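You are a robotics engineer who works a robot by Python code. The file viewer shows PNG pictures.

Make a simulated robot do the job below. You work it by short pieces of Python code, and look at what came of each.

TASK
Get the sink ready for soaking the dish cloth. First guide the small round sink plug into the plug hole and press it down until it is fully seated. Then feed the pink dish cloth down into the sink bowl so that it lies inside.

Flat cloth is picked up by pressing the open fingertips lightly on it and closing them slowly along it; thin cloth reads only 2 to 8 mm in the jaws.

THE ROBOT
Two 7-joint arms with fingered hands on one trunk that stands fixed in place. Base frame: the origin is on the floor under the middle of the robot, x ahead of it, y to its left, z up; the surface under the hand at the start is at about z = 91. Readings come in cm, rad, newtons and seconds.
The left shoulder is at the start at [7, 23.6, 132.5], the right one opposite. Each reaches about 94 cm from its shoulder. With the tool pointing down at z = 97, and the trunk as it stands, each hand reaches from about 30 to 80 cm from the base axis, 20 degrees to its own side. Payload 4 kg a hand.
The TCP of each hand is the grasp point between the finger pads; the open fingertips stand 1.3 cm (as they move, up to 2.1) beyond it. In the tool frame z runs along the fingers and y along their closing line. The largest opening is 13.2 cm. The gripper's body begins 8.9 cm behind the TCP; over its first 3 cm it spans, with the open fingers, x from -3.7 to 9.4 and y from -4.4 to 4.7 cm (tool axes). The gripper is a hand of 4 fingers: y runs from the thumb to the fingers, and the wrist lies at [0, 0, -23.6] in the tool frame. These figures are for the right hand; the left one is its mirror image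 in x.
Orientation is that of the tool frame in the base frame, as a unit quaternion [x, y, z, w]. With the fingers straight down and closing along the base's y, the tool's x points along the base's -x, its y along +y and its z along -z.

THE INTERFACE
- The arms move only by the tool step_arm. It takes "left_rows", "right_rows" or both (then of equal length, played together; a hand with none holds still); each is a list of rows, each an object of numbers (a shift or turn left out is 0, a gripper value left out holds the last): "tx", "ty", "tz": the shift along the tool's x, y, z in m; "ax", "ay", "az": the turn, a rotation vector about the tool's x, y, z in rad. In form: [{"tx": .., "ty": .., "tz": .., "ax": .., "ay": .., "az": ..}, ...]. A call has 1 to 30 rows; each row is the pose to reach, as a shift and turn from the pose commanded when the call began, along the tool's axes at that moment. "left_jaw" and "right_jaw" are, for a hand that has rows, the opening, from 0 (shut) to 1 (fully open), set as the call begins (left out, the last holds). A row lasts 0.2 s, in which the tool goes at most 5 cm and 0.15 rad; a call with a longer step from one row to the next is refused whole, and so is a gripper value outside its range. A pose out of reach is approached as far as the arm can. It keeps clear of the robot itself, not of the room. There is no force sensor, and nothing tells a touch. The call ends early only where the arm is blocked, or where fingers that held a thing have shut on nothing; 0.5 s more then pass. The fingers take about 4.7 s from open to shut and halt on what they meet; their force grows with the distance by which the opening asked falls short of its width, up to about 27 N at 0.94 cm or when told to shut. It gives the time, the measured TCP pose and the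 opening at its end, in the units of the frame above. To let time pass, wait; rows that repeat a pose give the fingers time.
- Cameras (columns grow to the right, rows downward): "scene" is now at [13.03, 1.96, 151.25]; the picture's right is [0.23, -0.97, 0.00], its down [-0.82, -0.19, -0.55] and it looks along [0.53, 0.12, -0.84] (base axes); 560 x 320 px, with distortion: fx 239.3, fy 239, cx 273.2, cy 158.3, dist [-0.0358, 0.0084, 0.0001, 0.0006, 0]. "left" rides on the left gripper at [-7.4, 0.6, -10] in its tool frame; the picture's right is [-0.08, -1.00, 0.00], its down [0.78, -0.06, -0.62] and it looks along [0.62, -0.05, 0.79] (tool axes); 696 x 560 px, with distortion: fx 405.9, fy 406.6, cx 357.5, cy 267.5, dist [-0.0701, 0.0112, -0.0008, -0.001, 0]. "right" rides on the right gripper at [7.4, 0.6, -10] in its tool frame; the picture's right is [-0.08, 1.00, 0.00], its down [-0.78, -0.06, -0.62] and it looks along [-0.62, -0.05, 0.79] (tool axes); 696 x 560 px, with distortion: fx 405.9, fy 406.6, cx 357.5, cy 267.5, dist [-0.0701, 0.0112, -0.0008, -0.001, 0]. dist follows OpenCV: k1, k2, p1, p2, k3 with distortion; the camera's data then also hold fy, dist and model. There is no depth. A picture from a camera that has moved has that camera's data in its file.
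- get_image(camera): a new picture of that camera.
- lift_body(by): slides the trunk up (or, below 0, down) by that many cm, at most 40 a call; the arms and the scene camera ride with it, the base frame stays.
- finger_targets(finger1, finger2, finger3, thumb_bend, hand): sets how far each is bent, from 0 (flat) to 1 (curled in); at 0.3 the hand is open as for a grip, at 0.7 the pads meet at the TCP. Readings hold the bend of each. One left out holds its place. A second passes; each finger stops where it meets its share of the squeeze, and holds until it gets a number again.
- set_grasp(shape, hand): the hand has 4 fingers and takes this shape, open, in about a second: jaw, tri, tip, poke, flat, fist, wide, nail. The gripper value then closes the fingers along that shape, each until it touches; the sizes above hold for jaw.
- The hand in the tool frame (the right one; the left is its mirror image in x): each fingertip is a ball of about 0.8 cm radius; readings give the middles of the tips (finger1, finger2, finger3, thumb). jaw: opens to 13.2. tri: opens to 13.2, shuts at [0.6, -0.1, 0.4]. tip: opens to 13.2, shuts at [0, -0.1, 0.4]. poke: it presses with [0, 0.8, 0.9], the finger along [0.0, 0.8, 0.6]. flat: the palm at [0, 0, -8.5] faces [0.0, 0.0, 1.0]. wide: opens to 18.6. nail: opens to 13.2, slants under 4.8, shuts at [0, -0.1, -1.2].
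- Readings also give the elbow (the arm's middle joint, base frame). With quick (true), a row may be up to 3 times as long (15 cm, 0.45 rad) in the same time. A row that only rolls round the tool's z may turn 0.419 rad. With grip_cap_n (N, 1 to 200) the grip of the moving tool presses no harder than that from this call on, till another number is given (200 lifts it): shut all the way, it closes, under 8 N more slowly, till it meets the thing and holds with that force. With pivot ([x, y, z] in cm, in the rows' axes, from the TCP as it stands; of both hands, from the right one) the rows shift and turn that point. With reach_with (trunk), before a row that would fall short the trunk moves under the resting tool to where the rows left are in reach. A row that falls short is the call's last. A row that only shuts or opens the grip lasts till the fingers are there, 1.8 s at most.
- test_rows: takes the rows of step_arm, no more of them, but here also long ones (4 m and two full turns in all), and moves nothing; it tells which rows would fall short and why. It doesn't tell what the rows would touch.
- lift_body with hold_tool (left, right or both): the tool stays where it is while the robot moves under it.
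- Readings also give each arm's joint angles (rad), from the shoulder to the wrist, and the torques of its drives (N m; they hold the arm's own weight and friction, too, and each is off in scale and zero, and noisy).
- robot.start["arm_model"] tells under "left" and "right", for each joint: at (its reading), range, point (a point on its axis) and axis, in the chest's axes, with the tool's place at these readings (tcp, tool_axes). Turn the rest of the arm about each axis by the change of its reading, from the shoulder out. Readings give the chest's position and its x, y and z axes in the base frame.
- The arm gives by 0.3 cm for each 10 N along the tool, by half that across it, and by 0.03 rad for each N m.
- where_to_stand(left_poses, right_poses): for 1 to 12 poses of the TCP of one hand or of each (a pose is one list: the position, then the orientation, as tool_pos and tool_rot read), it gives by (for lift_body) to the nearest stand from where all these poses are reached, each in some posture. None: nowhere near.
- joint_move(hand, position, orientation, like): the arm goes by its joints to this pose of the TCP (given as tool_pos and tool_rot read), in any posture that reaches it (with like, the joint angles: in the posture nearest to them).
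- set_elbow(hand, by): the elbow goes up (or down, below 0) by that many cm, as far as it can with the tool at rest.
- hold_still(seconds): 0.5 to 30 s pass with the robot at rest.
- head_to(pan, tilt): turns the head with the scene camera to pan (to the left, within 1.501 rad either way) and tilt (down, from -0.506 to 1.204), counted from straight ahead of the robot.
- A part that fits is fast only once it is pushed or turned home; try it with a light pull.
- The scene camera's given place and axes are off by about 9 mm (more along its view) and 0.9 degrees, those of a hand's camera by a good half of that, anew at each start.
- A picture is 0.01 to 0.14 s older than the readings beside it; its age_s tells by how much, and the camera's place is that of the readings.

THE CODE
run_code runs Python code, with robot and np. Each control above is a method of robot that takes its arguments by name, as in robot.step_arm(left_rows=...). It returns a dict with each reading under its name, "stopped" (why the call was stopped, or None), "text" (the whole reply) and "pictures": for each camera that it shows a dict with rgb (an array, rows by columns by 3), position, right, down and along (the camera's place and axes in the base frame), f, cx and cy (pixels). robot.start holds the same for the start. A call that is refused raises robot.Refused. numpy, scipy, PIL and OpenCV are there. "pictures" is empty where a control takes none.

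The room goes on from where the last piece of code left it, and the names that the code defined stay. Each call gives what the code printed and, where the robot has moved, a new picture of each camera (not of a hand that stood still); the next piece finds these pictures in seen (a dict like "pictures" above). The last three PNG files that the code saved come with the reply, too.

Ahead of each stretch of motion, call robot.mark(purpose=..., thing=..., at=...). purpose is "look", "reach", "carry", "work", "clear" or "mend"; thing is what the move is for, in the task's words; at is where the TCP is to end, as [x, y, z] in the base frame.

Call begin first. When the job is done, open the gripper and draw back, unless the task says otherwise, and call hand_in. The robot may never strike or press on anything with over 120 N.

Request:
begin()

```text
The code runs in /workdir/runs/start0.
t: 0.0
left_tool_pos: [46.03, 45.67, 129.59]
left_tool_rot: [0.0, 1.0, 0.0, 0.0]
left_grip_width: 13.18
left_shape: jaw
left_bend: [0.3, 0.3, 0.3, 0.3]
left_fingertips: [[-2.25, 7.43, 0.48], [-0.02, 7.37, 0.56], [2.28, 7.45, 0.51], [0.06, -7.64, 0.37]]
left_joint angles: [-0.169, 2.557, 0.12, 1.674, -1.248, 0.939, -2.717]
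left_joint torques: [12.61, 11.66, 4.18, -5.2, -0.16, -0.06, 0.08]
left_elbow: [14.67, 42.49, 160.7]
right_tool_pos: [55.69, -4.64, 121.73]
right_tool_rot: [-0.001, 1.0, -0.001, -0.001]
right_grip_width: 13.21
right_shape: jaw
right_bend: [0.3, 0.3, 0.3, 0.3]
right_fingertips: [[2.33, 7.42, 0.49], [0.0, 7.41, 0.37], [-2.28, 7.46, 0.5], [-0.01, -7.52, 0.39]]
right_joint angles: [2.204, 0.166, -1.93, 1.395, -1.461, 0.653, 1.152]
right_joint torques: [14.71, 2.35, 7.64, -5.25, 0.04, -0.04, -0.13]
right_elbow: [35.16, -26.43, 152.22]
trunk travel left (down, up): [-80.5, 13.5]
chest position: [0.58, 0.19, 132.53]
chest axes: [[1.0, 0.0, -0.0033], [0.0, 1.0, -0.0013], [0.0033, 0.0013, 1.0]]
head pan, tilt: [0.23, 0.99]
at 0 s; pictures: scene, right, left
```

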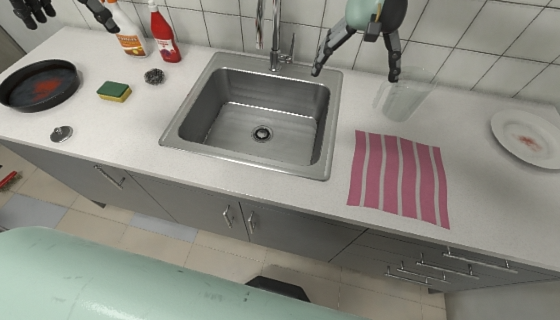

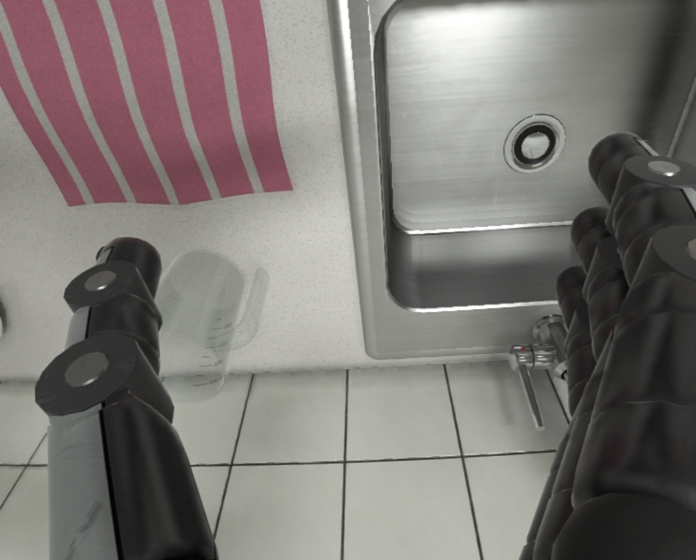

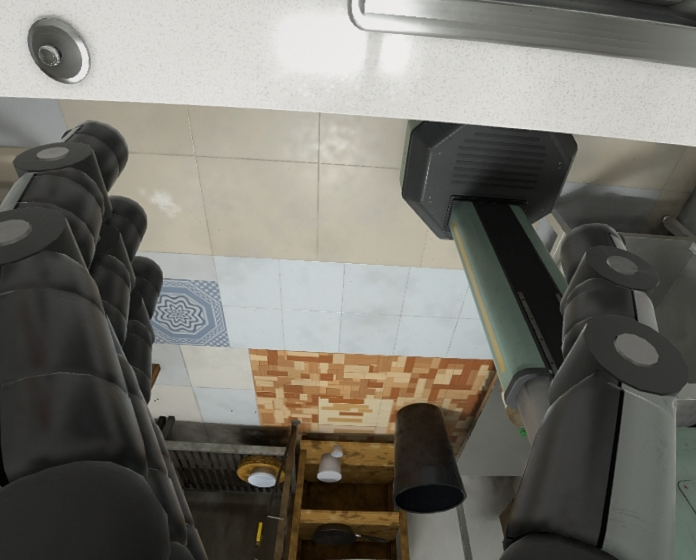

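```python
import cv2, json
from PIL import Image
from scipy.spatial.transform import Rotation as Rot
S=robot.start
print(S.keys())
for k,p in S['pictures'].items():
    print(k,{a:(b if a!='rgb' else b.shape) for a,b in p.items()})
print(json.dumps(S['arm_model'],default=str))
def crop(p,x0,y0,x1,y1,s,name):
    im=Image.fromarray(np.asarray(p['rgb']).astype(np.uint8)).crop((x0,y0,x1,y1)).resize(((x1-x0)*s,(y1-y0)*s),Image.BICUBIC); im.save(name)
crop(S['pictures']['scene'],0,0,560,320,3,'a.png')
crop(S['pictures']['left'],0,0,130,110,8,'b.png')
crop(S['pictures']['right'],480,90,600,200,8,'c.png')
```

```text
dict_keys(['stopped', 'text', 't', 'left_tool_pos', 'left_tool_rot', 'left_grip_width', 'left_shape', 'left_bend', 'left_fingertips', 'left_joint angles', 'left_joint torques', 'left_elbow', 'right_tool_pos', 'right_tool_rot', 'right_grip_width', 'right_shape', 'right_bend', 'right_fingertips', 'right_joint angles', 'right_joint torques', 'right_elbow', 'trunk travel left (down, up)', 'chest position', 'chest axes', 'head pan, tilt', 'pictures', 'arm_model'])
scene {'position': array([ 13.03,   1.96, 151.25]), 'right': array([ 2.284e-01, -9.736e-01,  5.000e-04]), 'down': array([-0.8156, -0.1916, -0.5459]), 'along': array([ 0.5316,  0.1242, -0.8378]), 'f': 239.3, 'cx': 273.2, 'cy': 158.3, 'fy': 239.0, 'dist': array([-0.0358,  0.0084,  0.0001,  0.0006,  0.    ]), 'model': 'radial', 'age_s': 0.05, 'rgb': (320, 560, 3)}
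right {'position': array([ 48.5 ,  -3.95, 131.72]), 'right': array([ 0.0761,  0.9971, -0.0028]), 'down': array([ 0.7846, -0.0581,  0.6172]), 'along': array([ 0.6153, -0.0491, -0.7867]), 'f': 405.9, 'cx': 357.5, 'cy': 267.5, 'fy': 406.6, 'dist': array([-0.0701,  0.0112, -0.0008, -0.001 ,  0.    ]), 'model': 'radial', 'age_s': 0.051, 'rgb': (560, 696, 3)}
left {'position': array([ 53.31,  46.25, 139.66]), 'right': array([ 0.0785, -0.9969,  0.002 ]), 'down': array([-0.7842, -0.0606,  0.6175]), 'along': array([-0.6155, -0.0501, -0.7865]), 'f': 405.9, 'cx': 357.5, 'cy': 267.5, 'fy': 406.6, 'dist': array([-0.0701,  0.0112, -0.0008, -0.001 ,  0.    ]), 'model': 'radial', 'age_s': 0.029, 'rgb': (560, 696, 3)}
{"left": {"at": [-0.1686, 2.55691, 0.12008, 1.6736, -1.24774, 0.93811, -2.71835], "range": [[-1.15192, 2.96706], [-0.40143, 2.56563], [-2.56563, 2.56563], [0.03491, 2.51327], [-1.46608, 1.46608], [-2.00713, 2.00713], [-3.00197, 3.00197]], "point": [[6.56, 16.05, 0.07], [6.56, 23.38, 0.08], [7.99, 29.12, 8.66], [14.43, 42.2, 28.37], [42.38, 39.52, 25.8], [45.01, 45.3, 21.19], [45.04, 45.31, 15.69]], "axis": [[0.0, -1.0, -0.0013], [0.9864, 0.0002, -0.1646], [-0.1372, -0.5509, -0.8232], [0.0279, 0.8286, -0.5591], [-0.2381, -0.5377, -0.8088], [-0.9118, 0.4107, -0.0047], [-0.0059, -0.0017, 1.0]], "slides": [false, false, false, false, false, false, false], "tcp": [45.15, 45.34, -2.45], "tool_axes": [[-1.0, -0.0001, -0.0059], [-0.0001, 1.0, 0.0017], [0.0059, 0.0017, -1.0]]}, "right": {"at": [2.20522, 0.16563, -1.92999, 1.39487, -1.46049, 0.65258, 1.15122], "range": [[-1.15192, 2.96706], [-0.40143, 2.56563], [-2.56563, 2.56563], [0.03491, 2.51327], [-1.46608, 1.46608], [-2.00713, 2.00713], [-3.00197, 3.00197]], "point": [[6.56, -16.4, 0.03], [6.56, -23.73, 0.02], [14.82, -25.45, 6.14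], [35.13, -26.58, 19.81], [50.47, -2.93, 19.39], [54.86, -4.87, 13.17], [54.89, -4.86, 7.67]], "axis": [[0.0, -1.0, -0.0013], [0.5953, 0.0011, -0.8035], [0.7925, -0.1656, 0.587], [-0.5108, 0.3456, 0.7872], [0.722, -0.3246, 0.6111], [0.4076, 0.9131, 0.0035], [0.0057, 0.0012, -1.0]], "slides": [false, false, false, false, false, false, false], "tcp": [55.0, -4.84, -10.46], "tool_axes": [[-1.0, 0.0003, -0.0057], [0.0003, 1.0, 0.0012], [0.0057, 0.0012, -1.0]]}}
at 0 s; pictures: a.png, b.png, c.png
```

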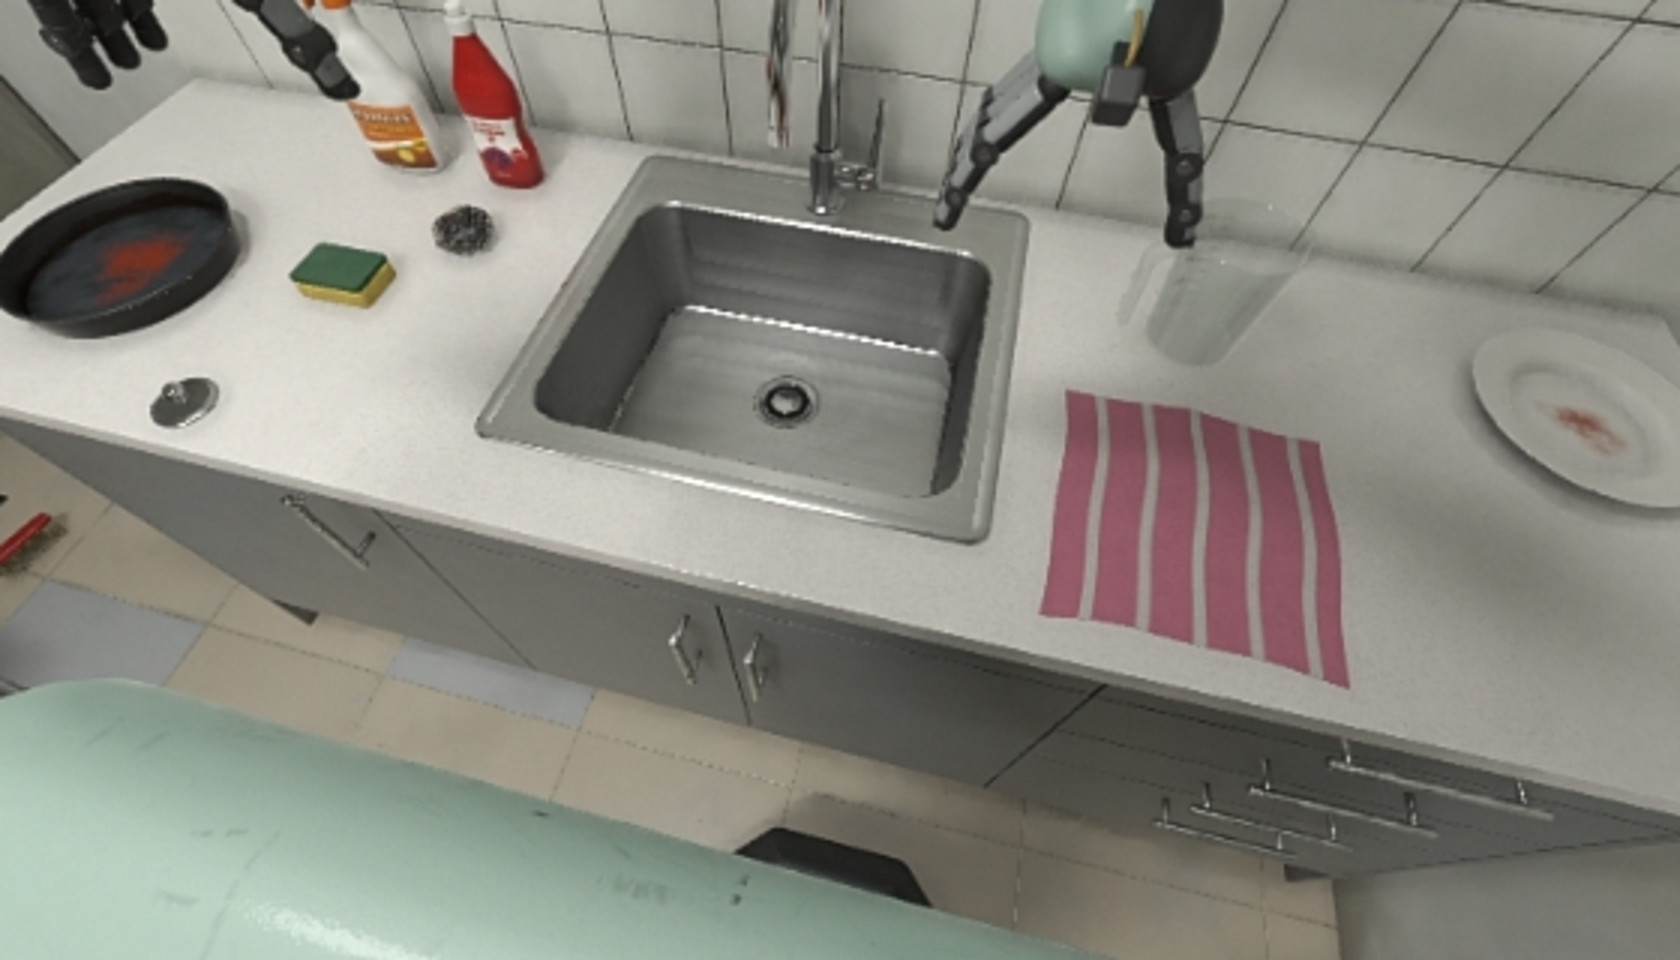

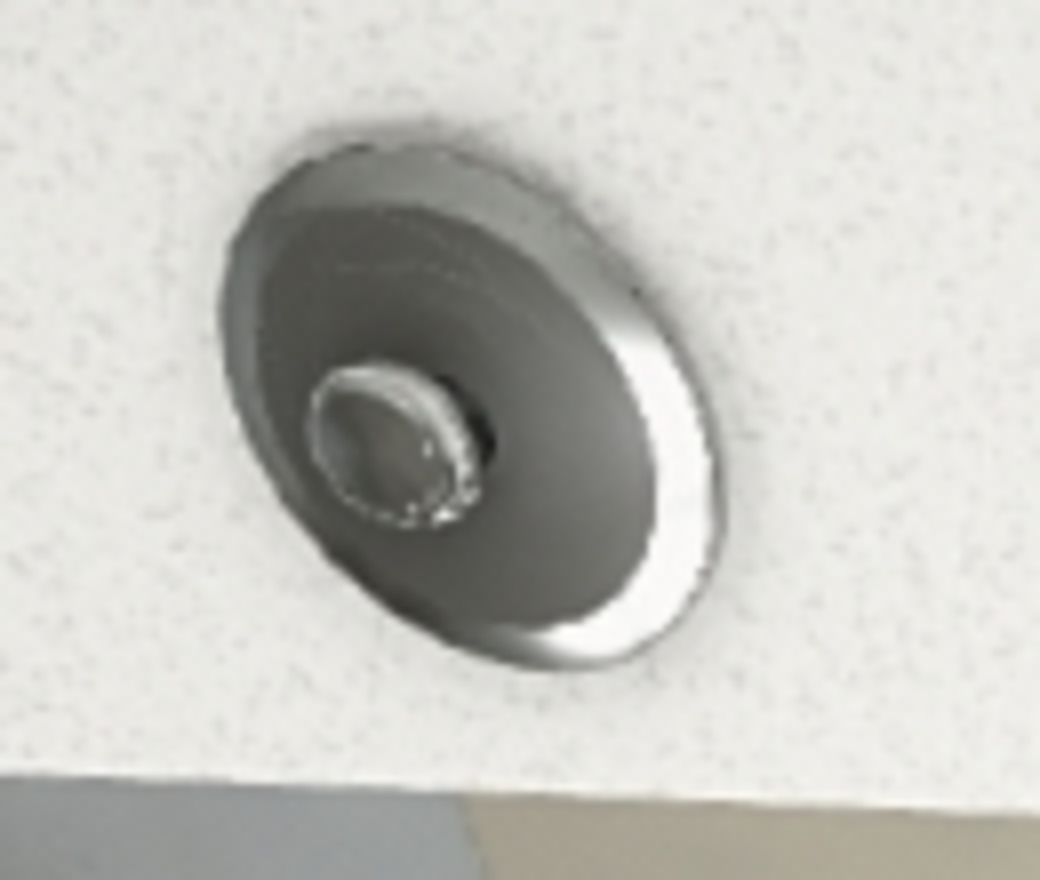

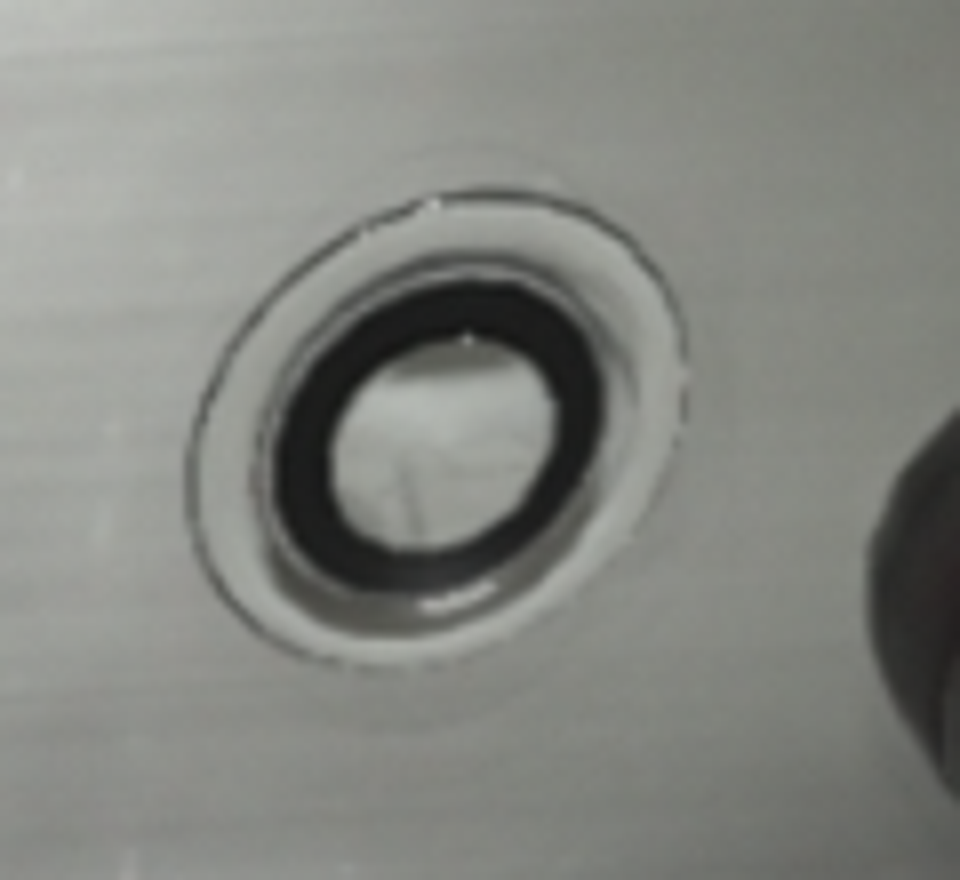

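```python
np.set_printoptions(precision=2,suppress=True)
def Kof(p): return np.array([[p['f'],0,p['cx']],[0,p.get('fy',p['f']),p['cy']],[0,0,1.]])
def Rof(p): return np.array([p['right'],p['down'],p['along']],float).T
def ray(p,u,v):
    q=cv2.undistortPoints(np.array([[[u,v]]],float),Kof(p),np.array(p['dist'],float))[0,0]
    d=Rof(p)@np.array([q[0],q[1],1.]); return np.array(p['position'],float),d/np.linalg.norm(d)
def onz(p,u,v,z):
    o,d=ray(p,u,v); return o+d*(z-o[2])/d[2]
def proj(p,X):
    X=np.atleast_2d(np.array(X,float)); Xc=(X-np.array(p['position']))@Rof(p)
    return cv2.projectPoints(Xc,np.zeros(3),np.zeros(3),Kof(p),np.array(p['dist'],float))[0][:,0,:]
def tri(*obs):
    A=np.zeros((3,3));b=np.zeros(3);rs=[]
    for p,u,v in obs:
        o,d=ray(p,u,v);M=np.eye(3)-np.outer(d,d);A+=M;b+=M@o;rs.append((o,M))
    X=np.linalg.solve(A,b); return X,[round(float(np.linalg.norm(M@(X-o))),2) for o,M in rs]
sc0,L0,R0=[S['pictures'][k] for k in('scene','left','right')]
def c2p(x,y,x0,y0,s): return (x0+(x+.5)/s-.5,y0+(y+.5)/s-.5)
s=lambda x,y:(sc0,*c2p(x,y,0,0,3))
print('drain',tri(s(786,402),(R0,*c2p(437,428,480,90,8))))
print('knob',tri(s(172,389),(L0,*c2p(388,452,0,0,8))))
print('plug',tri(s(184,401),(L0,*c2p(455,420,0,0,8))))
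print('cloth far-left',tri(s(1067,390),(R0,292,190)))
print('cloth far-right',tri(s(1319,441),(R0,67,206)))
for n,xy in dict(cl_fl=(1067,390),cl_fr=(1319,441),cl_nl=(1040,614),cl_nr=(1349,688),s_nl=(477,432),s_nr=(985,545),s_fr=(1030,212),s_fl=(648,155),in_nl=(535,410),in_nr=(955,500),in_fr=(992,258),in_fl=(655,200),plug=(184,403),edge1=(0,408),edge2=(1680,808),jug=(1190,335),tap=(823,208),sponge=(342,285),pan=(120,290)).items():
    print(n,onz(*s(*xy),91))
print([onz(L0,*c2p(x,y,0,0,8),92) for x,y in [(220,320),(400,140),(722,500),(560,672)]])
print(onz(L0,0,96,91),onz(L0,695,147,91),onz(L0,351,25,91))
```

```text
drain (array([72.35, 20.49, 74.29]), [0.3, 0.3])
knob (array([43.42, 77.16, 95.82]), [0.35, 0.35])
plug (array([43.42, 77.48, 93.79]), [0.33, 0.33])
cloth far-left (array([ 69.56, -13.14,  89.66]), [0.08, 0.08])
cloth far-right (array([ 68.89, -40.31,  89.95]), [0.45, 0.45])
cl_fl [ 68.32 -12.73  91.  ]
cl_fr [ 67.51 -39.09  91.  ]
cl_nl [ 41.39 -11.55  91.  ]
cl_nr [ 40.51 -37.94  91.  ]
s_nl [48.36 47.37 91.  ]
s_nr [47.22 -6.   91.  ]
s_fr [98.5  -6.64 91.  ]
s_fl [99.09 47.52 91.  ]
in_nl [52.48 42.65 91.  ]
in_nr [51.52 -2.59 91.  ]
in_fr [88.06 -2.6  91.  ]
in_fl [89.48 42.83 91.  ]
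plug [44.56 81.42 91.  ]
edge1 [ 39.21 101.58  91.  ]
edge2 [ 36.23 -62.45  91.  ]
jug [ 80.13 -26.42  91.  ]
tap [92.88 20.33 91.  ]
sponge [65.2  75.04 91.  ]
pan [ 58.26 102.55  91.  ]
[array([44.41, 81.25, 92.  ]), array([46.69, 77.95, 92.  ]), array([42.38, 74.87, 92.  ]), array([39.96, 77.95, 92.  ])]
[37.87 87.83 91.  ] [38.31  1.05 91.  ] [47.54 46.37 91.  ]
at 0 s; pictures: none, as the robot has not moved
```

```python
o,d=ray(*s(779,146)); print('spout if y=20.3',o+d*(20.3-o[1])/d[1])
for z in (105,110,115,120): print(onz(*s(779,146),z))
robot.mark(purpose='look',thing='tap above the sink')
r=robot.head_to(pan=0.42,tilt=0.62)
print(r['text']); 
sc1=robot.get_image(camera='scene')['pictures']['scene']
print({a:b for a,b in sc1.items() if a!='rgb'})
crop(sc1,0,0,560,320,3,'a.png')
```

```text
spout if y=20.3 [ 73.92  20.3  111.53]
[ 83.93  23.32 105.  ]
[ 76.27  21.01 110.  ]
[ 68.6  18.7 115. ]
[ 60.94  16.39 120.  ]
t: 1.2
left_tool_pos: [46.01, 45.66, 129.57]
left_tool_rot: [0.0, 1.0, 0.0, -0.001]
left_grip_width: 13.18
left_shape: jaw
left_bend: [0.3, 0.3, 0.3, 0.3]
left_fingertips: [[-2.25, 7.43, 0.48], [-0.02, 7.37, 0.56], [2.28, 7.45, 0.51], [0.06, -7.64, 0.37]]
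left_joint angles: [-0.169, 2.557, 0.12, 1.674, -1.248, 0.939, -2.719]
left_joint torques: [12.88, 11.97, 4.24, -5.21, -0.14, -0.11, 0.08]
left_elbow: [14.67, 42.49, 160.7]
right_tool_pos: [55.67, -4.65, 121.76]
right_tool_rot: [-0.001, 1.0, -0.001, -0.001]
right_grip_width: 13.21
right_shape: jaw
right_bend: [0.3, 0.3, 0.3, 0.3]
right_fingertips: [[2.33, 7.42, 0.49], [0.0, 7.41, 0.37], [-2.28, 7.46, 0.5], [-0.01, -7.52, 0.39]]
right_joint angles: [2.206, 0.164, -1.93, 1.393, -1.463, 0.654, 1.15]
right_joint torques: [14.63, 2.65, 7.56, -5.31, 0.05, -0.01, -0.12]
right_elbow: [35.56, -26.49, 152.0]
trunk travel left (down, up): [-80.5, 13.5]
chest position: [0.58, 0.19, 132.53]
chest axes: [[1.0, 0.0, -0.0033], [0.0, 1.0, -0.0013], [0.0033, 0.0013, 1.0]]
head pan, tilt: [0.421, 0.621]
{'position': array([ 14.47,   4.2 , 154.51]), 'right': array([ 0.41, -0.91, -0.  ]), 'down': array([-0.53, -0.24, -0.81]), 'along': array([ 0.74,  0.33, -0.59]), 'f': 239.3, 'cx': 273.2, 'cy': 158.3, 'fy': 239.0, 'dist': array([-0.04,  0.01,  0.  ,  0.  ,  0.  ]), 'model': 'radial', 'age_s': 0.031}
at 1 s; pictures: scene, a.png
```

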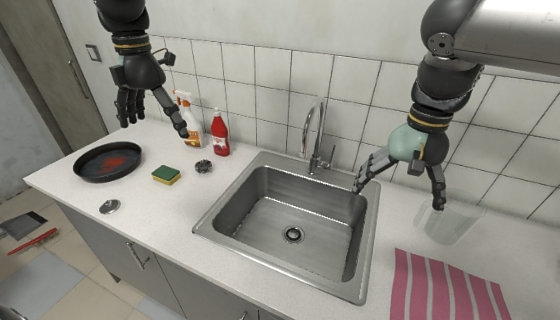

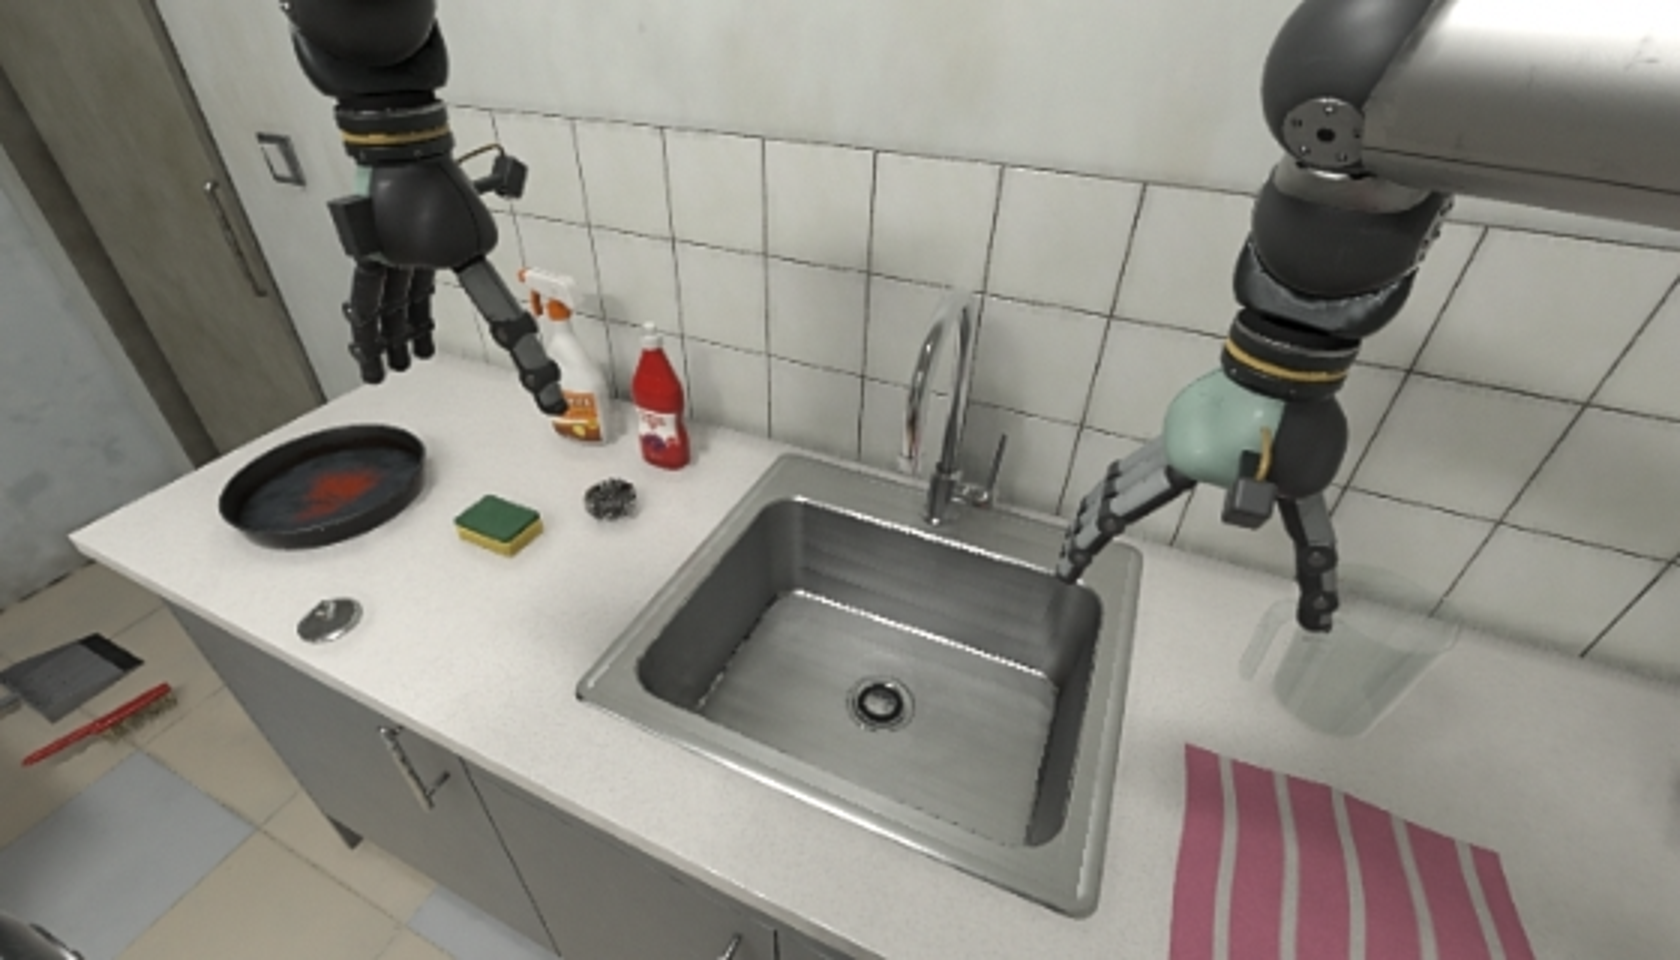

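```python
s1=lambda x,y:(sc1,*c2p(x,y,0,0,3))
print('spout',tri(s(779,144),s1(908,469)))
print('drain',tri(s(786,402),s1(880,703)), tri(s1(880,703),(R0,*c2p(437,428,480,90,8))))
print('tap base',tri(s(823,212),s1(935,522)))
print('knob',tri(s1(325,606),(L0,*c2p(388,452,0,0,8))))
for xy in [(908,469),(915,380),(940,318),(962,295),(966,340),(935,520)]:
    o,d=ray(*s1(*xy)); print(xy,o+d*(20.3-o[1])/d[1])
AM=S['arm_model']
def fk(hand,q,st):
    m=AM[hand];R=np.eye(3);t=np.zeros(3);pts=[]
    for i in range(7):
        p=np.array(m['point'][i]);a=np.array(m['axis'][i]);a=a/np.linalg.norm(a)
        pts.append(R@p+t)
        Ri=Rot.from_rotvec(a*(q[i]-m['at'][i])).as_matrix()
        t=R@(p-Ri@p)+t;R=R@Ri
    C=np.array(st['chest axes']).T;c=np.array(st['chest position'])
    return C@(R@np.array(m['tcp'])+t)+c, C@R@np.array(m['tool_axes']).T, np.array([C@p+c for p in pts])
RD=Rot.from_quat([0,1,0,0])
def ori(yaw,tilt,roll=0): # yaw about base z; tilt>0: fingers lean toward the yaw direction
    return Rot.from_euler('z',yaw,degrees=True)*Rot.from_euler('y',-tilt,degrees=True)*RD*Rot.from_euler('z',roll,degrees=True)
cmd={h:(np.array(S[h+'_tool_pos'],float),Rot.from_quat(S[h+'_tool_rot'])) for h in('left','right')}
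def mkrows(h,poses,base=None):
    p0,R0_=base if base is not None else cmd[h];rows=[]
    for p,R in poses:
        t=R0_.inv().apply(np.array(p,float)-p0)/100;a=(R0_.inv()*R).as_rotvec()
        rows.append(dict(zip(['tx','ty','tz','ax','ay','az'],map(float,[*t,*a]))))
    return rows
for yaw in (0,25,50):
    poses=[([40,73,106],ori(yaw,22)),([43.3,78,94],ori(yaw,22)),([43.3,78,102],ori(yaw,22)),([60,30,100],ori(0,22)),([68,22,84],ori(0,22)),([72.3,20.5,75],ori(0,22))]
    print(yaw,robot.test_rows(left_rows=mkrows('left',poses))['text'])
print(robot.where_to_stand(left_poses=[[*p,*R.as_quat()] for p,R in poses])['text'])
```

```text
spout (array([ 72.59,  20.15, 112.47]), [0.27, 0.27])
drain (array([70.2 , 20.37, 77.09]), [0.35, 0.35]) (array([73.36, 21.47, 71.99]), [0.33, 0.33])
tap base (array([89.72, 20.19, 92.55]), [0.58, 0.58])
knob (array([43.14, 77.72, 95.57]), [0.72, 0.72])
(908, 469) [ 72.17  20.3  112.62]
(915, 380) [ 71.93  20.3  122.88]
(940, 318) [ 78.96  20.3  126.24]
(962, 295) [ 87.51  20.3  125.5 ]
(966, 340) [ 92.51  20.3  118.13]
(935, 520) [87.42 20.3  94.55]
0 left hand would fall short: row 5, 6 (row 5: joint 1, 2 at its end (1 is at the shoulder); short by 11.9 cm and 0.0 rad; another posture of the arm reaches the last pose; with reach_with the robot looks for a place from which the rows are in reach)
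left fingertips at the last pose, as now bent (base frame): [[74.5, 27.8, 75.5], [72.3, 27.8, 74.7], [70.2, 27.8, 73.8], [72.3, 12.8, 74.8]]
25 every row is in reach
left fingertips at the last pose, as now bent (base frame): [[74.5, 27.8, 75.5], [72.3, 27.8, 74.7], [70.2, 27.8, 73.8], [72.3, 12.8, 74.8]]
50 every row is in reach
left fingertips at the last pose, as now bent (base frame): [[74.5, 27.8, 75.5], [72.3, 27.8, 74.7], [70.2, 27.8, 73.8], [72.3, 12.8, 74.8]]
by: -20.0
at 1 s; pictures: scene
```

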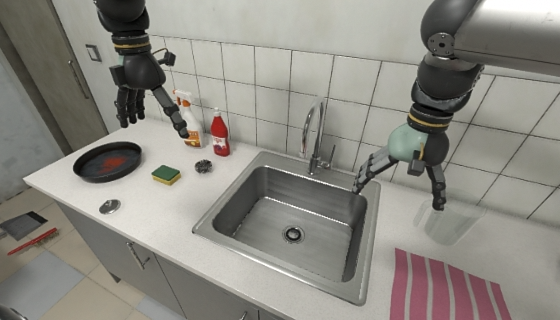

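```python
from scipy.optimize import least_squares
def ik(hand,p,R,q0,st,w=0.02):
    rg=np.array(AM[hand]['range'])
    def f(q):
        P,M,_=fk(hand,q,st)
        return np.r_[P-p,30*Rot.from_matrix(M@R.as_matrix().T).as_rotvec(),w*(q-q0)]
    r=least_squares(f,np.clip(q0,rg[:,0]+1e-3,rg[:,1]-1e-3),bounds=(rg[:,0],rg[:,1]),max_nfev=60)
    return r.x,np.linalg.norm(r.fun[:6])
def stz(dz): return {'chest axes':S['chest axes'],'chest position':np.array(S['chest position'])+[0,0,dz]}
rg=np.array(AM['left']['range']);rng=np.random.default_rng(0)
q=np.array(S['left_joint angles'])
for p,R,dz in [([42,60,118],ori(15,11),0),([40,73,106],ori(30,22),0),([43.3,78,94],ori(30,22),0),([43.3,78,104],ori(30,22),0),([54,50,104],ori(15,22),0),([63,22,102],ori(0,22),0),([63,22,88],ori(0,22),-14),([72.3,20.5,76],ori(0,22),-14)]:
    q,e=ik('left',np.array(p),R,q,stz(dz),0.3);P,M,pts=fk('left',q,stz(dz));print(p,q,round(e,2),'elbow',pts[3],'wrist',pts[5])
for name,p,R,dz in [('plug',[43.3,78,94],ori(30,22),0),('drain',[72.3,20.5,76],ori(0,22),-14)]:
    print(name)
    for i in range(10):
        q,e=ik('left',np.array(p),R,rng.uniform(rg[:,0],rg[:,1]),stz(dz))
        if e<.2: print(q,fk('left',q,stz(dz))[2][3])
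```

```text
[42, 60, 118] [ 0.11  2.22 -0.31  1.78 -1.06  0.51 -2.61] 0.01 elbow [  7.9   51.84 152.97] wrist [ 37.65  58.83 141.21]
[40, 73, 106] [ 0.24  2.03 -0.77  1.64 -0.69  0.22 -2.56] 0.01 elbow [  6.09  55.61 146.3 ] wrist [ 32.34  68.57 127.92]
[43.3, 78, 94] [ 0.31  1.58 -0.67  1.2  -0.86  0.07 -2.93] 0.01 elbow [  9.94  58.33 131.85] wrist [ 35.62  73.56 115.92]
[43.3, 78, 104] [ 0.35  1.71 -0.54  1.26 -1.05  0.1  -2.92] 0.0 elbow [  8.61  58.21 136.35] wrist [ 35.63  73.57 125.92]
[54, 50, 104] [ 0.89  1.32 -0.72  1.78 -1.47 -0.34 -2.55] 0.01 elbow [ 16.83  56.73 127.76] wrist [ 45.44  47.72 125.91]
[63, 22, 102] [ 1.38  0.73 -1.32  1.69 -1.47 -0.43 -2.26] 0.01 elbow [ 34.66  44.51 128.  ] wrist [ 54.14  22.01 123.91]
[63, 22, 88] [ 1.38  0.73 -1.32  1.69 -1.47 -0.43 -2.26] 0.0 elbow [ 34.66  44.5  114.02] wrist [ 54.14  22.   109.92]
[72.3, 20.5, 76] [ 1.29  0.49 -1.48  1.12 -1.08 -0.41 -2.64] 0.01 elbow [ 38.07  37.16 109.91] wrist [63.44 20.5  97.92]
plug
[ 2.31  0.99  2.57  1.3   0.14  0.32 -2.08] [ 21.89  53.59 142.45]
[ 2.1   0.84  2.4   1.27  0.49  0.25 -1.8 ] [ 26.98  50.84 141.47]
[-0.1   1.28  0.28  1.09 -1.19 -0.31  3.  ] [  9.23  57.11 123.21]
[-1.11  1.56  0.78  1.19 -0.88  0.05 -2.95] [  9.82  58.33 131.39]
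[ 0.75  1.58 -1.1   1.2  -0.86  0.06 -2.94] [  9.9   58.33 131.67]
[ 1.64  1.58 -1.98  1.19 -0.87  0.05 -2.95] [  9.85  58.33 131.49]
[ 0.87  1.58 -1.22  1.2  -0.87  0.06 -2.94] [  9.9   58.33 131.64]
[ 1.24  0.52  1.53  1.02  1.34 -0.67 -0.89] [ 34.18  43.63 123.43]
drain
[ 1.12  0.47 -1.13  1.09 -1.17 -0.62 -2.82] [ 36.82  36.63 105.71]
[ 0.81  0.28 -0.41  1.08 -1.18 -1.13  3.  ] [33.58 31.97 97.42]
[ 0.64 -0.16 -0.03  1.18  0.89 -1.38  0.77] [30.22 17.9  93.03]
[ 0.98  0.41 -0.81  1.07 -1.21 -0.83 -2.99] [ 35.54  35.2  101.98]
[ 0.77  0.23 -0.3   1.1  -1.13 -1.22  2.88] [32.87 30.74 96.13]
at 1 s; pictures: none, as the robot has not moved
```

```python
from scipy.spatial.transform import Slerp
from scipy.interpolate import PchipInterpolator
last=dict(S)
def path(h,wps,vmax=3.5,wmax=0.11,nmin=2):
    P=np.array([cmd[h][0]]+[np.array(w[0],float) for w in wps]);Rs=Rot.concatenate([cmd[h][1]]+[w[1] for w in wps])
    seg=[max(np.linalg.norm(P[i+1]-P[i])/vmax,(Rs[i].inv()*Rs[i+1]).magnitude()/wmax,1e-3) for i in range(len(P)-1)]
    T=np.r_[0,np.cumsum(seg)];n=max(nmin,int(np.ceil(T[-1]))+2)
    v=np.ones(n);k=min(2,n//2)
    for i in range(k): v[i]=v[-1-i]=(i+1)/(k+1)
    u=np.clip(np.cumsum(v)/v.sum()*T[-1],0,T[-1])
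    f=PchipInterpolator(T,P);sl=Slerp(T,Rs)
    return [(f(x),sl(x)) for x in u]
def show(r,h):
    print('t',r['t'],'stopped',r['stopped'],'pos',r[h+'_tool_pos'],'rot',r[h+'_tool_rot'],'w',r[h+'_grip_width'])
    print('  cmd',cmd[h][0],'rot err',np.round((Rot.from_quat(r[h+'_tool_rot'])*cmd[h][1].inv()).as_rotvec(),3).tolist(),'tips',r[h+'_fingertips'])
    print('  q',r[h+'_joint angles'],'tau',r[h+'_joint torques'],'elbow',r[h+'_elbow'],'chest',r['chest position'])
def play(h,poses,jaw=None,**kw):
    global last
    a={h+'_rows':mkrows(h,poses)}
    if jaw is not None:a[h+'_jaw']=float(jaw)
    r=robot.step_arm(**a,**kw);cmd[h]=(np.array(poses[-1][0],float),poses[-1][1]);last=r;show(r,h)
    if r['stopped']: print(r['text'])
    return r
def go(h,wps,jaw=None,vmax=3.5,wmax=.11,nmin=2,**kw): return play(h,path(h,wps,vmax,wmax,nmin),jaw,**kw)
def snap(c):
    r=robot.get_image(camera=c);p=dict(r['pictures'][c]);p['st']={k:v for k,v in (r if 'left_tool_pos' in r else last).items() if k not in('pictures','arm_model')};return p
L0['st']=R0['st']=sc0['st']=sc1['st']={k:v for k,v in S.items() if k not in('pictures','arm_model')}
RG=ori(55,22);zG=RG.apply([0,0,1])
pre=np.array([43.3,77.8,94.5])-9*zG;print(pre)
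robot.mark(purpose='reach',thing='sink plug',at=pre.tolist())
r=robot.set_grasp(shape='tip',hand='left');show(r,'left')
pp=path('left',[(pre-8*zG+[0,-2,0],ori(45,20)),(pre,RG)])
tx=robot.test_rows(left_rows=mkrows('left',pp))['text'];print(len(pp),tx)
if 'every row' in tx:
    play('left',pp,jaw=0.36)
    L1=snap('left');sc2=snap('scene')
```

```text
[ 41.37  75.04 102.84]
t 2.1 stopped None pos [46.01, 45.67, 129.57] rot [0.0, 1.0, 0.0, -0.001] w 13.19
  cmd [ 46.03  45.67 129.59] rot err [0.0, 0.002, 0.0] tips [[-2.39, 10.03, -1.15], [-0.02, 7.37, 0.56], [2.27, 10.11, -1.15], [0.06, -7.64, 0.37]]
  q [-0.169, 2.557, 0.12, 1.674, -1.248, 0.939, -2.719] tau [12.69, 11.67, 4.14, -5.22, -0.14, -0.11, 0.09] elbow [14.67, 42.49, 160.7] chest [0.58, 0.19, 132.53]
14 every row is in reach
left fingertips at the last pose, as now bent (base frame): [[33.9, 82.1, 104.9], [35.3, 79.3, 102.5], [31.5, 78.6, 103.1], [47.5, 70.7, 102.6]]
t 5.5 stopped None pos [41.38, 74.99, 102.8] rot [-0.453, 0.871, 0.087, 0.171] w 4.68
  cmd [ 41.37  75.04 102.84] rot err [-0.0, -0.004, -0.001] tips [[-2.37, 10.08, -1.03], [-0.02, 3.17, 0.45], [2.4, 10.23, -1.24], [-0.03, -3.31, 0.39]]
  q [0.161, 1.836, -0.518, 1.531, -0.983, -0.026, -2.234] tau [8.98, 22.6, 7.33, -1.48, 0.35, -0.31, 0.04] elbow [8.96, 57.6, 140.31] chest [0.39, 0.31, 132.43]
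at 5 s; pictures: scene, left
```

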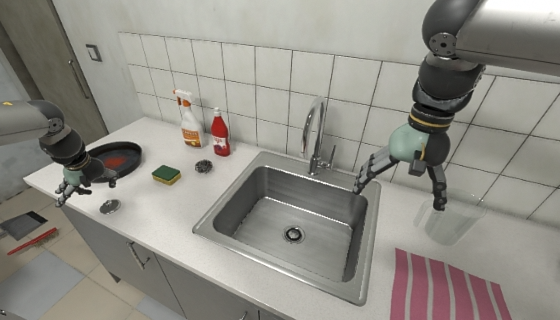

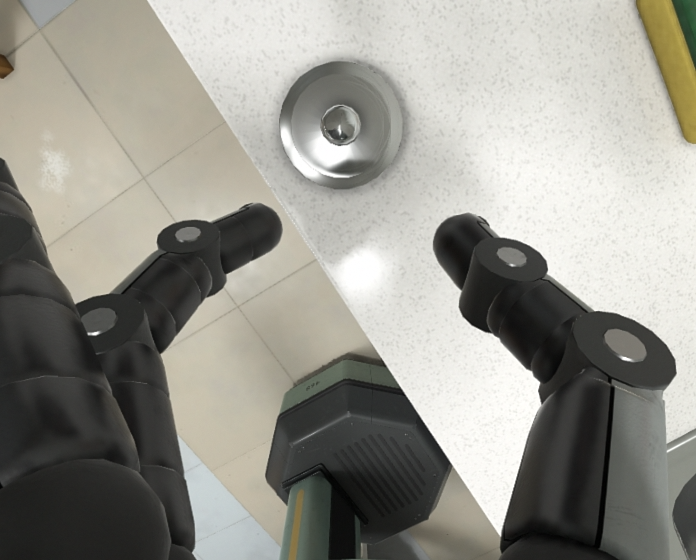

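```python
print({a:b for a,b in L1.items() if a not in('rgb','st')})
def tipsW(st,h): return Rot.from_quat(st[h+'_tool_rot']).apply(np.array(st[h+'_fingertips']))+np.array(st[h+'_tool_pos'])
print(proj(L1,tipsW(last,'left')),proj(L0,tipsW(S,'left')))
crop(L1,265,50,415,200,7,'a.png')
crop(L1,200,170,520,300,5,'b.png')
crop(sc2,85,190,135,225,20,'c.png')
```

```text
{'position': array([ 42.8 ,  77.75, 114.91]), 'right': array([ 0.86, -0.51,  0.03]), 'down': array([-0.5 , -0.82,  0.28]), 'along': array([-0.12, -0.25, -0.96]), 'f': 405.9, 'cx': 357.5, 'cy': 267.5, 'fy': 406.6, 'dist': array([-0.07,  0.01, -0.  , -0.  ,  0.  ]), 'model': 'radial', 'age_s': 0.033}
[[-34.68 180.21]
 [251.52 239.79]
 [ 30.06 318.1 ]
 [455.38 253.75]] [[ 99.35 160.86]
 [123.48 226.57]
 [138.52 283.15]
 [586.57 261.57]]
at 5 s; pictures: a.png, b.png, c.png
```

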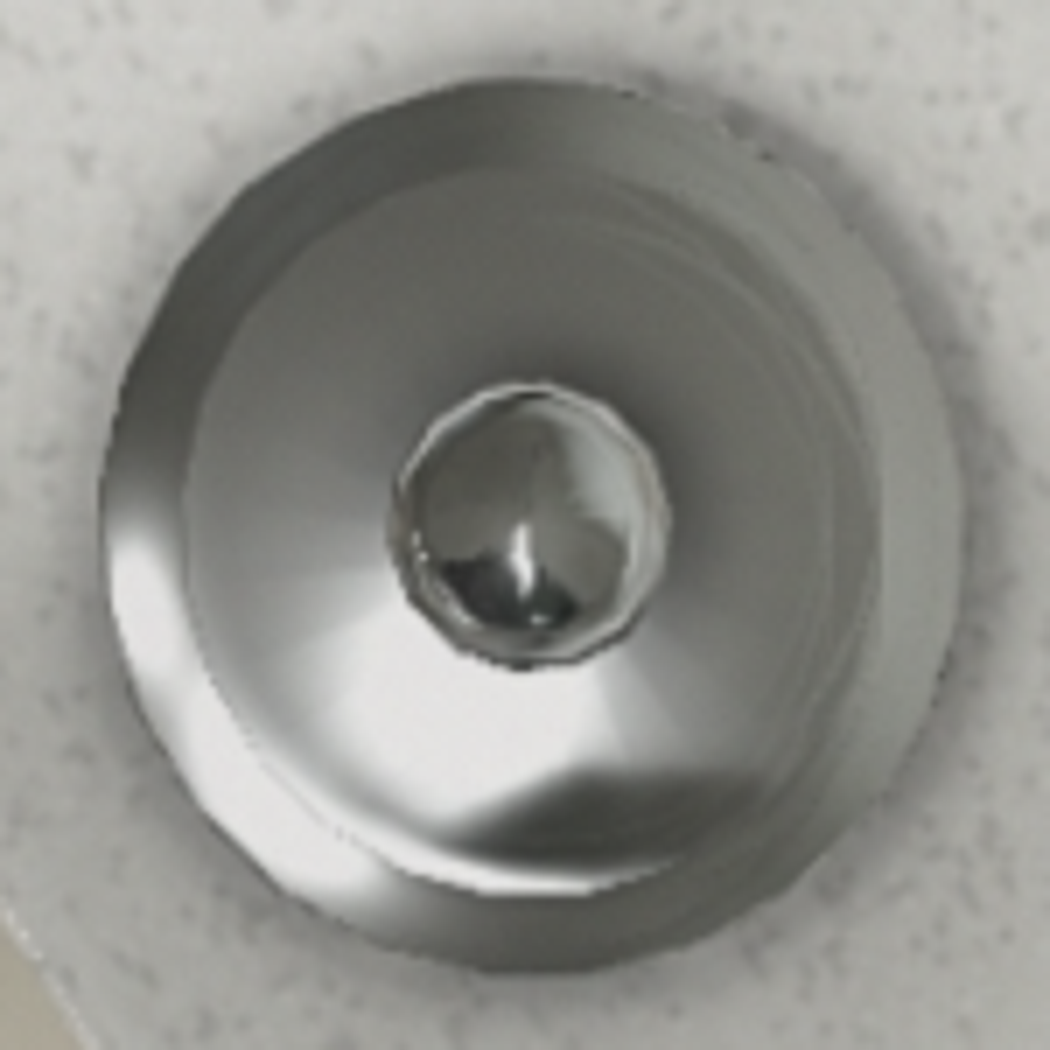

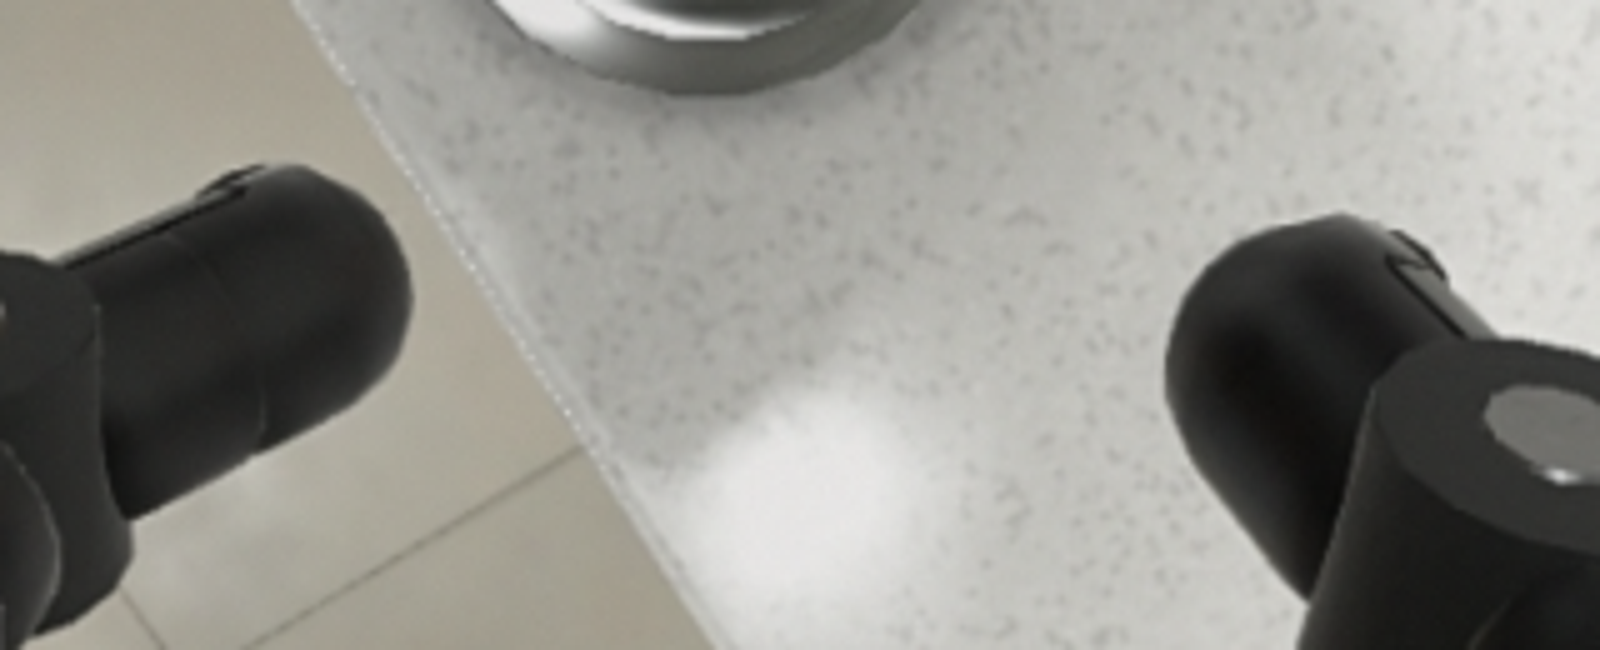

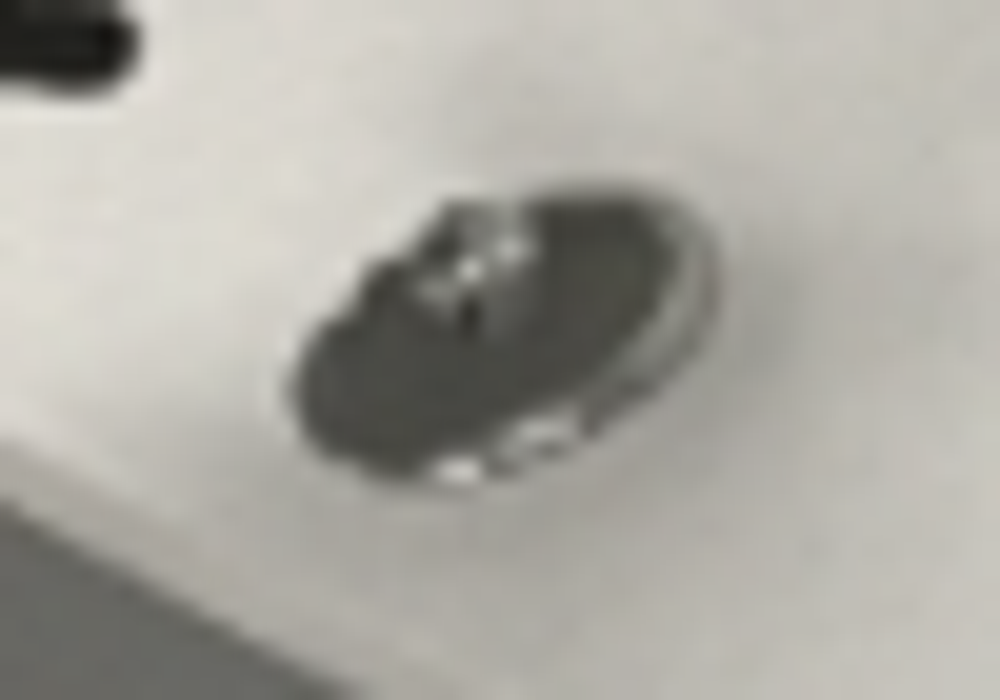

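```python
crop(L0,50,110,190,310,5,'a.png')
crop(L0,540,205,660,305,8,'b.png')
def ortho(p,x0,x1,y0,y1,z,res):
    xs=np.arange(x1,x0,-res);ys=np.arange(y1,y0,-res)
    X,Y=np.meshgrid(xs,ys,indexing='ij');Xc=(np.stack([X,Y,np.full_like(X,z,dtype=float)],-1)-p['position'])@Rof(p)
    x=Xc[...,0]/Xc[...,2];y=Xc[...,1]/Xc[...,2];k1,k2,p1,p2,_=p['dist'];r2=x*x+y*y;k=1+k1*r2+k2*r2*r2
    u=p['f']*(x*k+2*p1*x*y+p2*(r2+2*x*x))+p['cx'];v=p['fy']*(y*k+p1*(r2+2*y*y)+2*p2*x*y)+p['cy']
    return cv2.remap(np.asarray(p['rgb']).astype(np.uint8),u.astype(np.float32),v.astype(np.float32),cv2.INTER_CUBIC)
Image.fromarray(np.hstack([ortho(p,-100.,40.,-40.,180.,0.,.28) for p in(L0,L1)])).save('c.png')
```

```text
at 5 s; pictures: a.png, b.png, c.png
```

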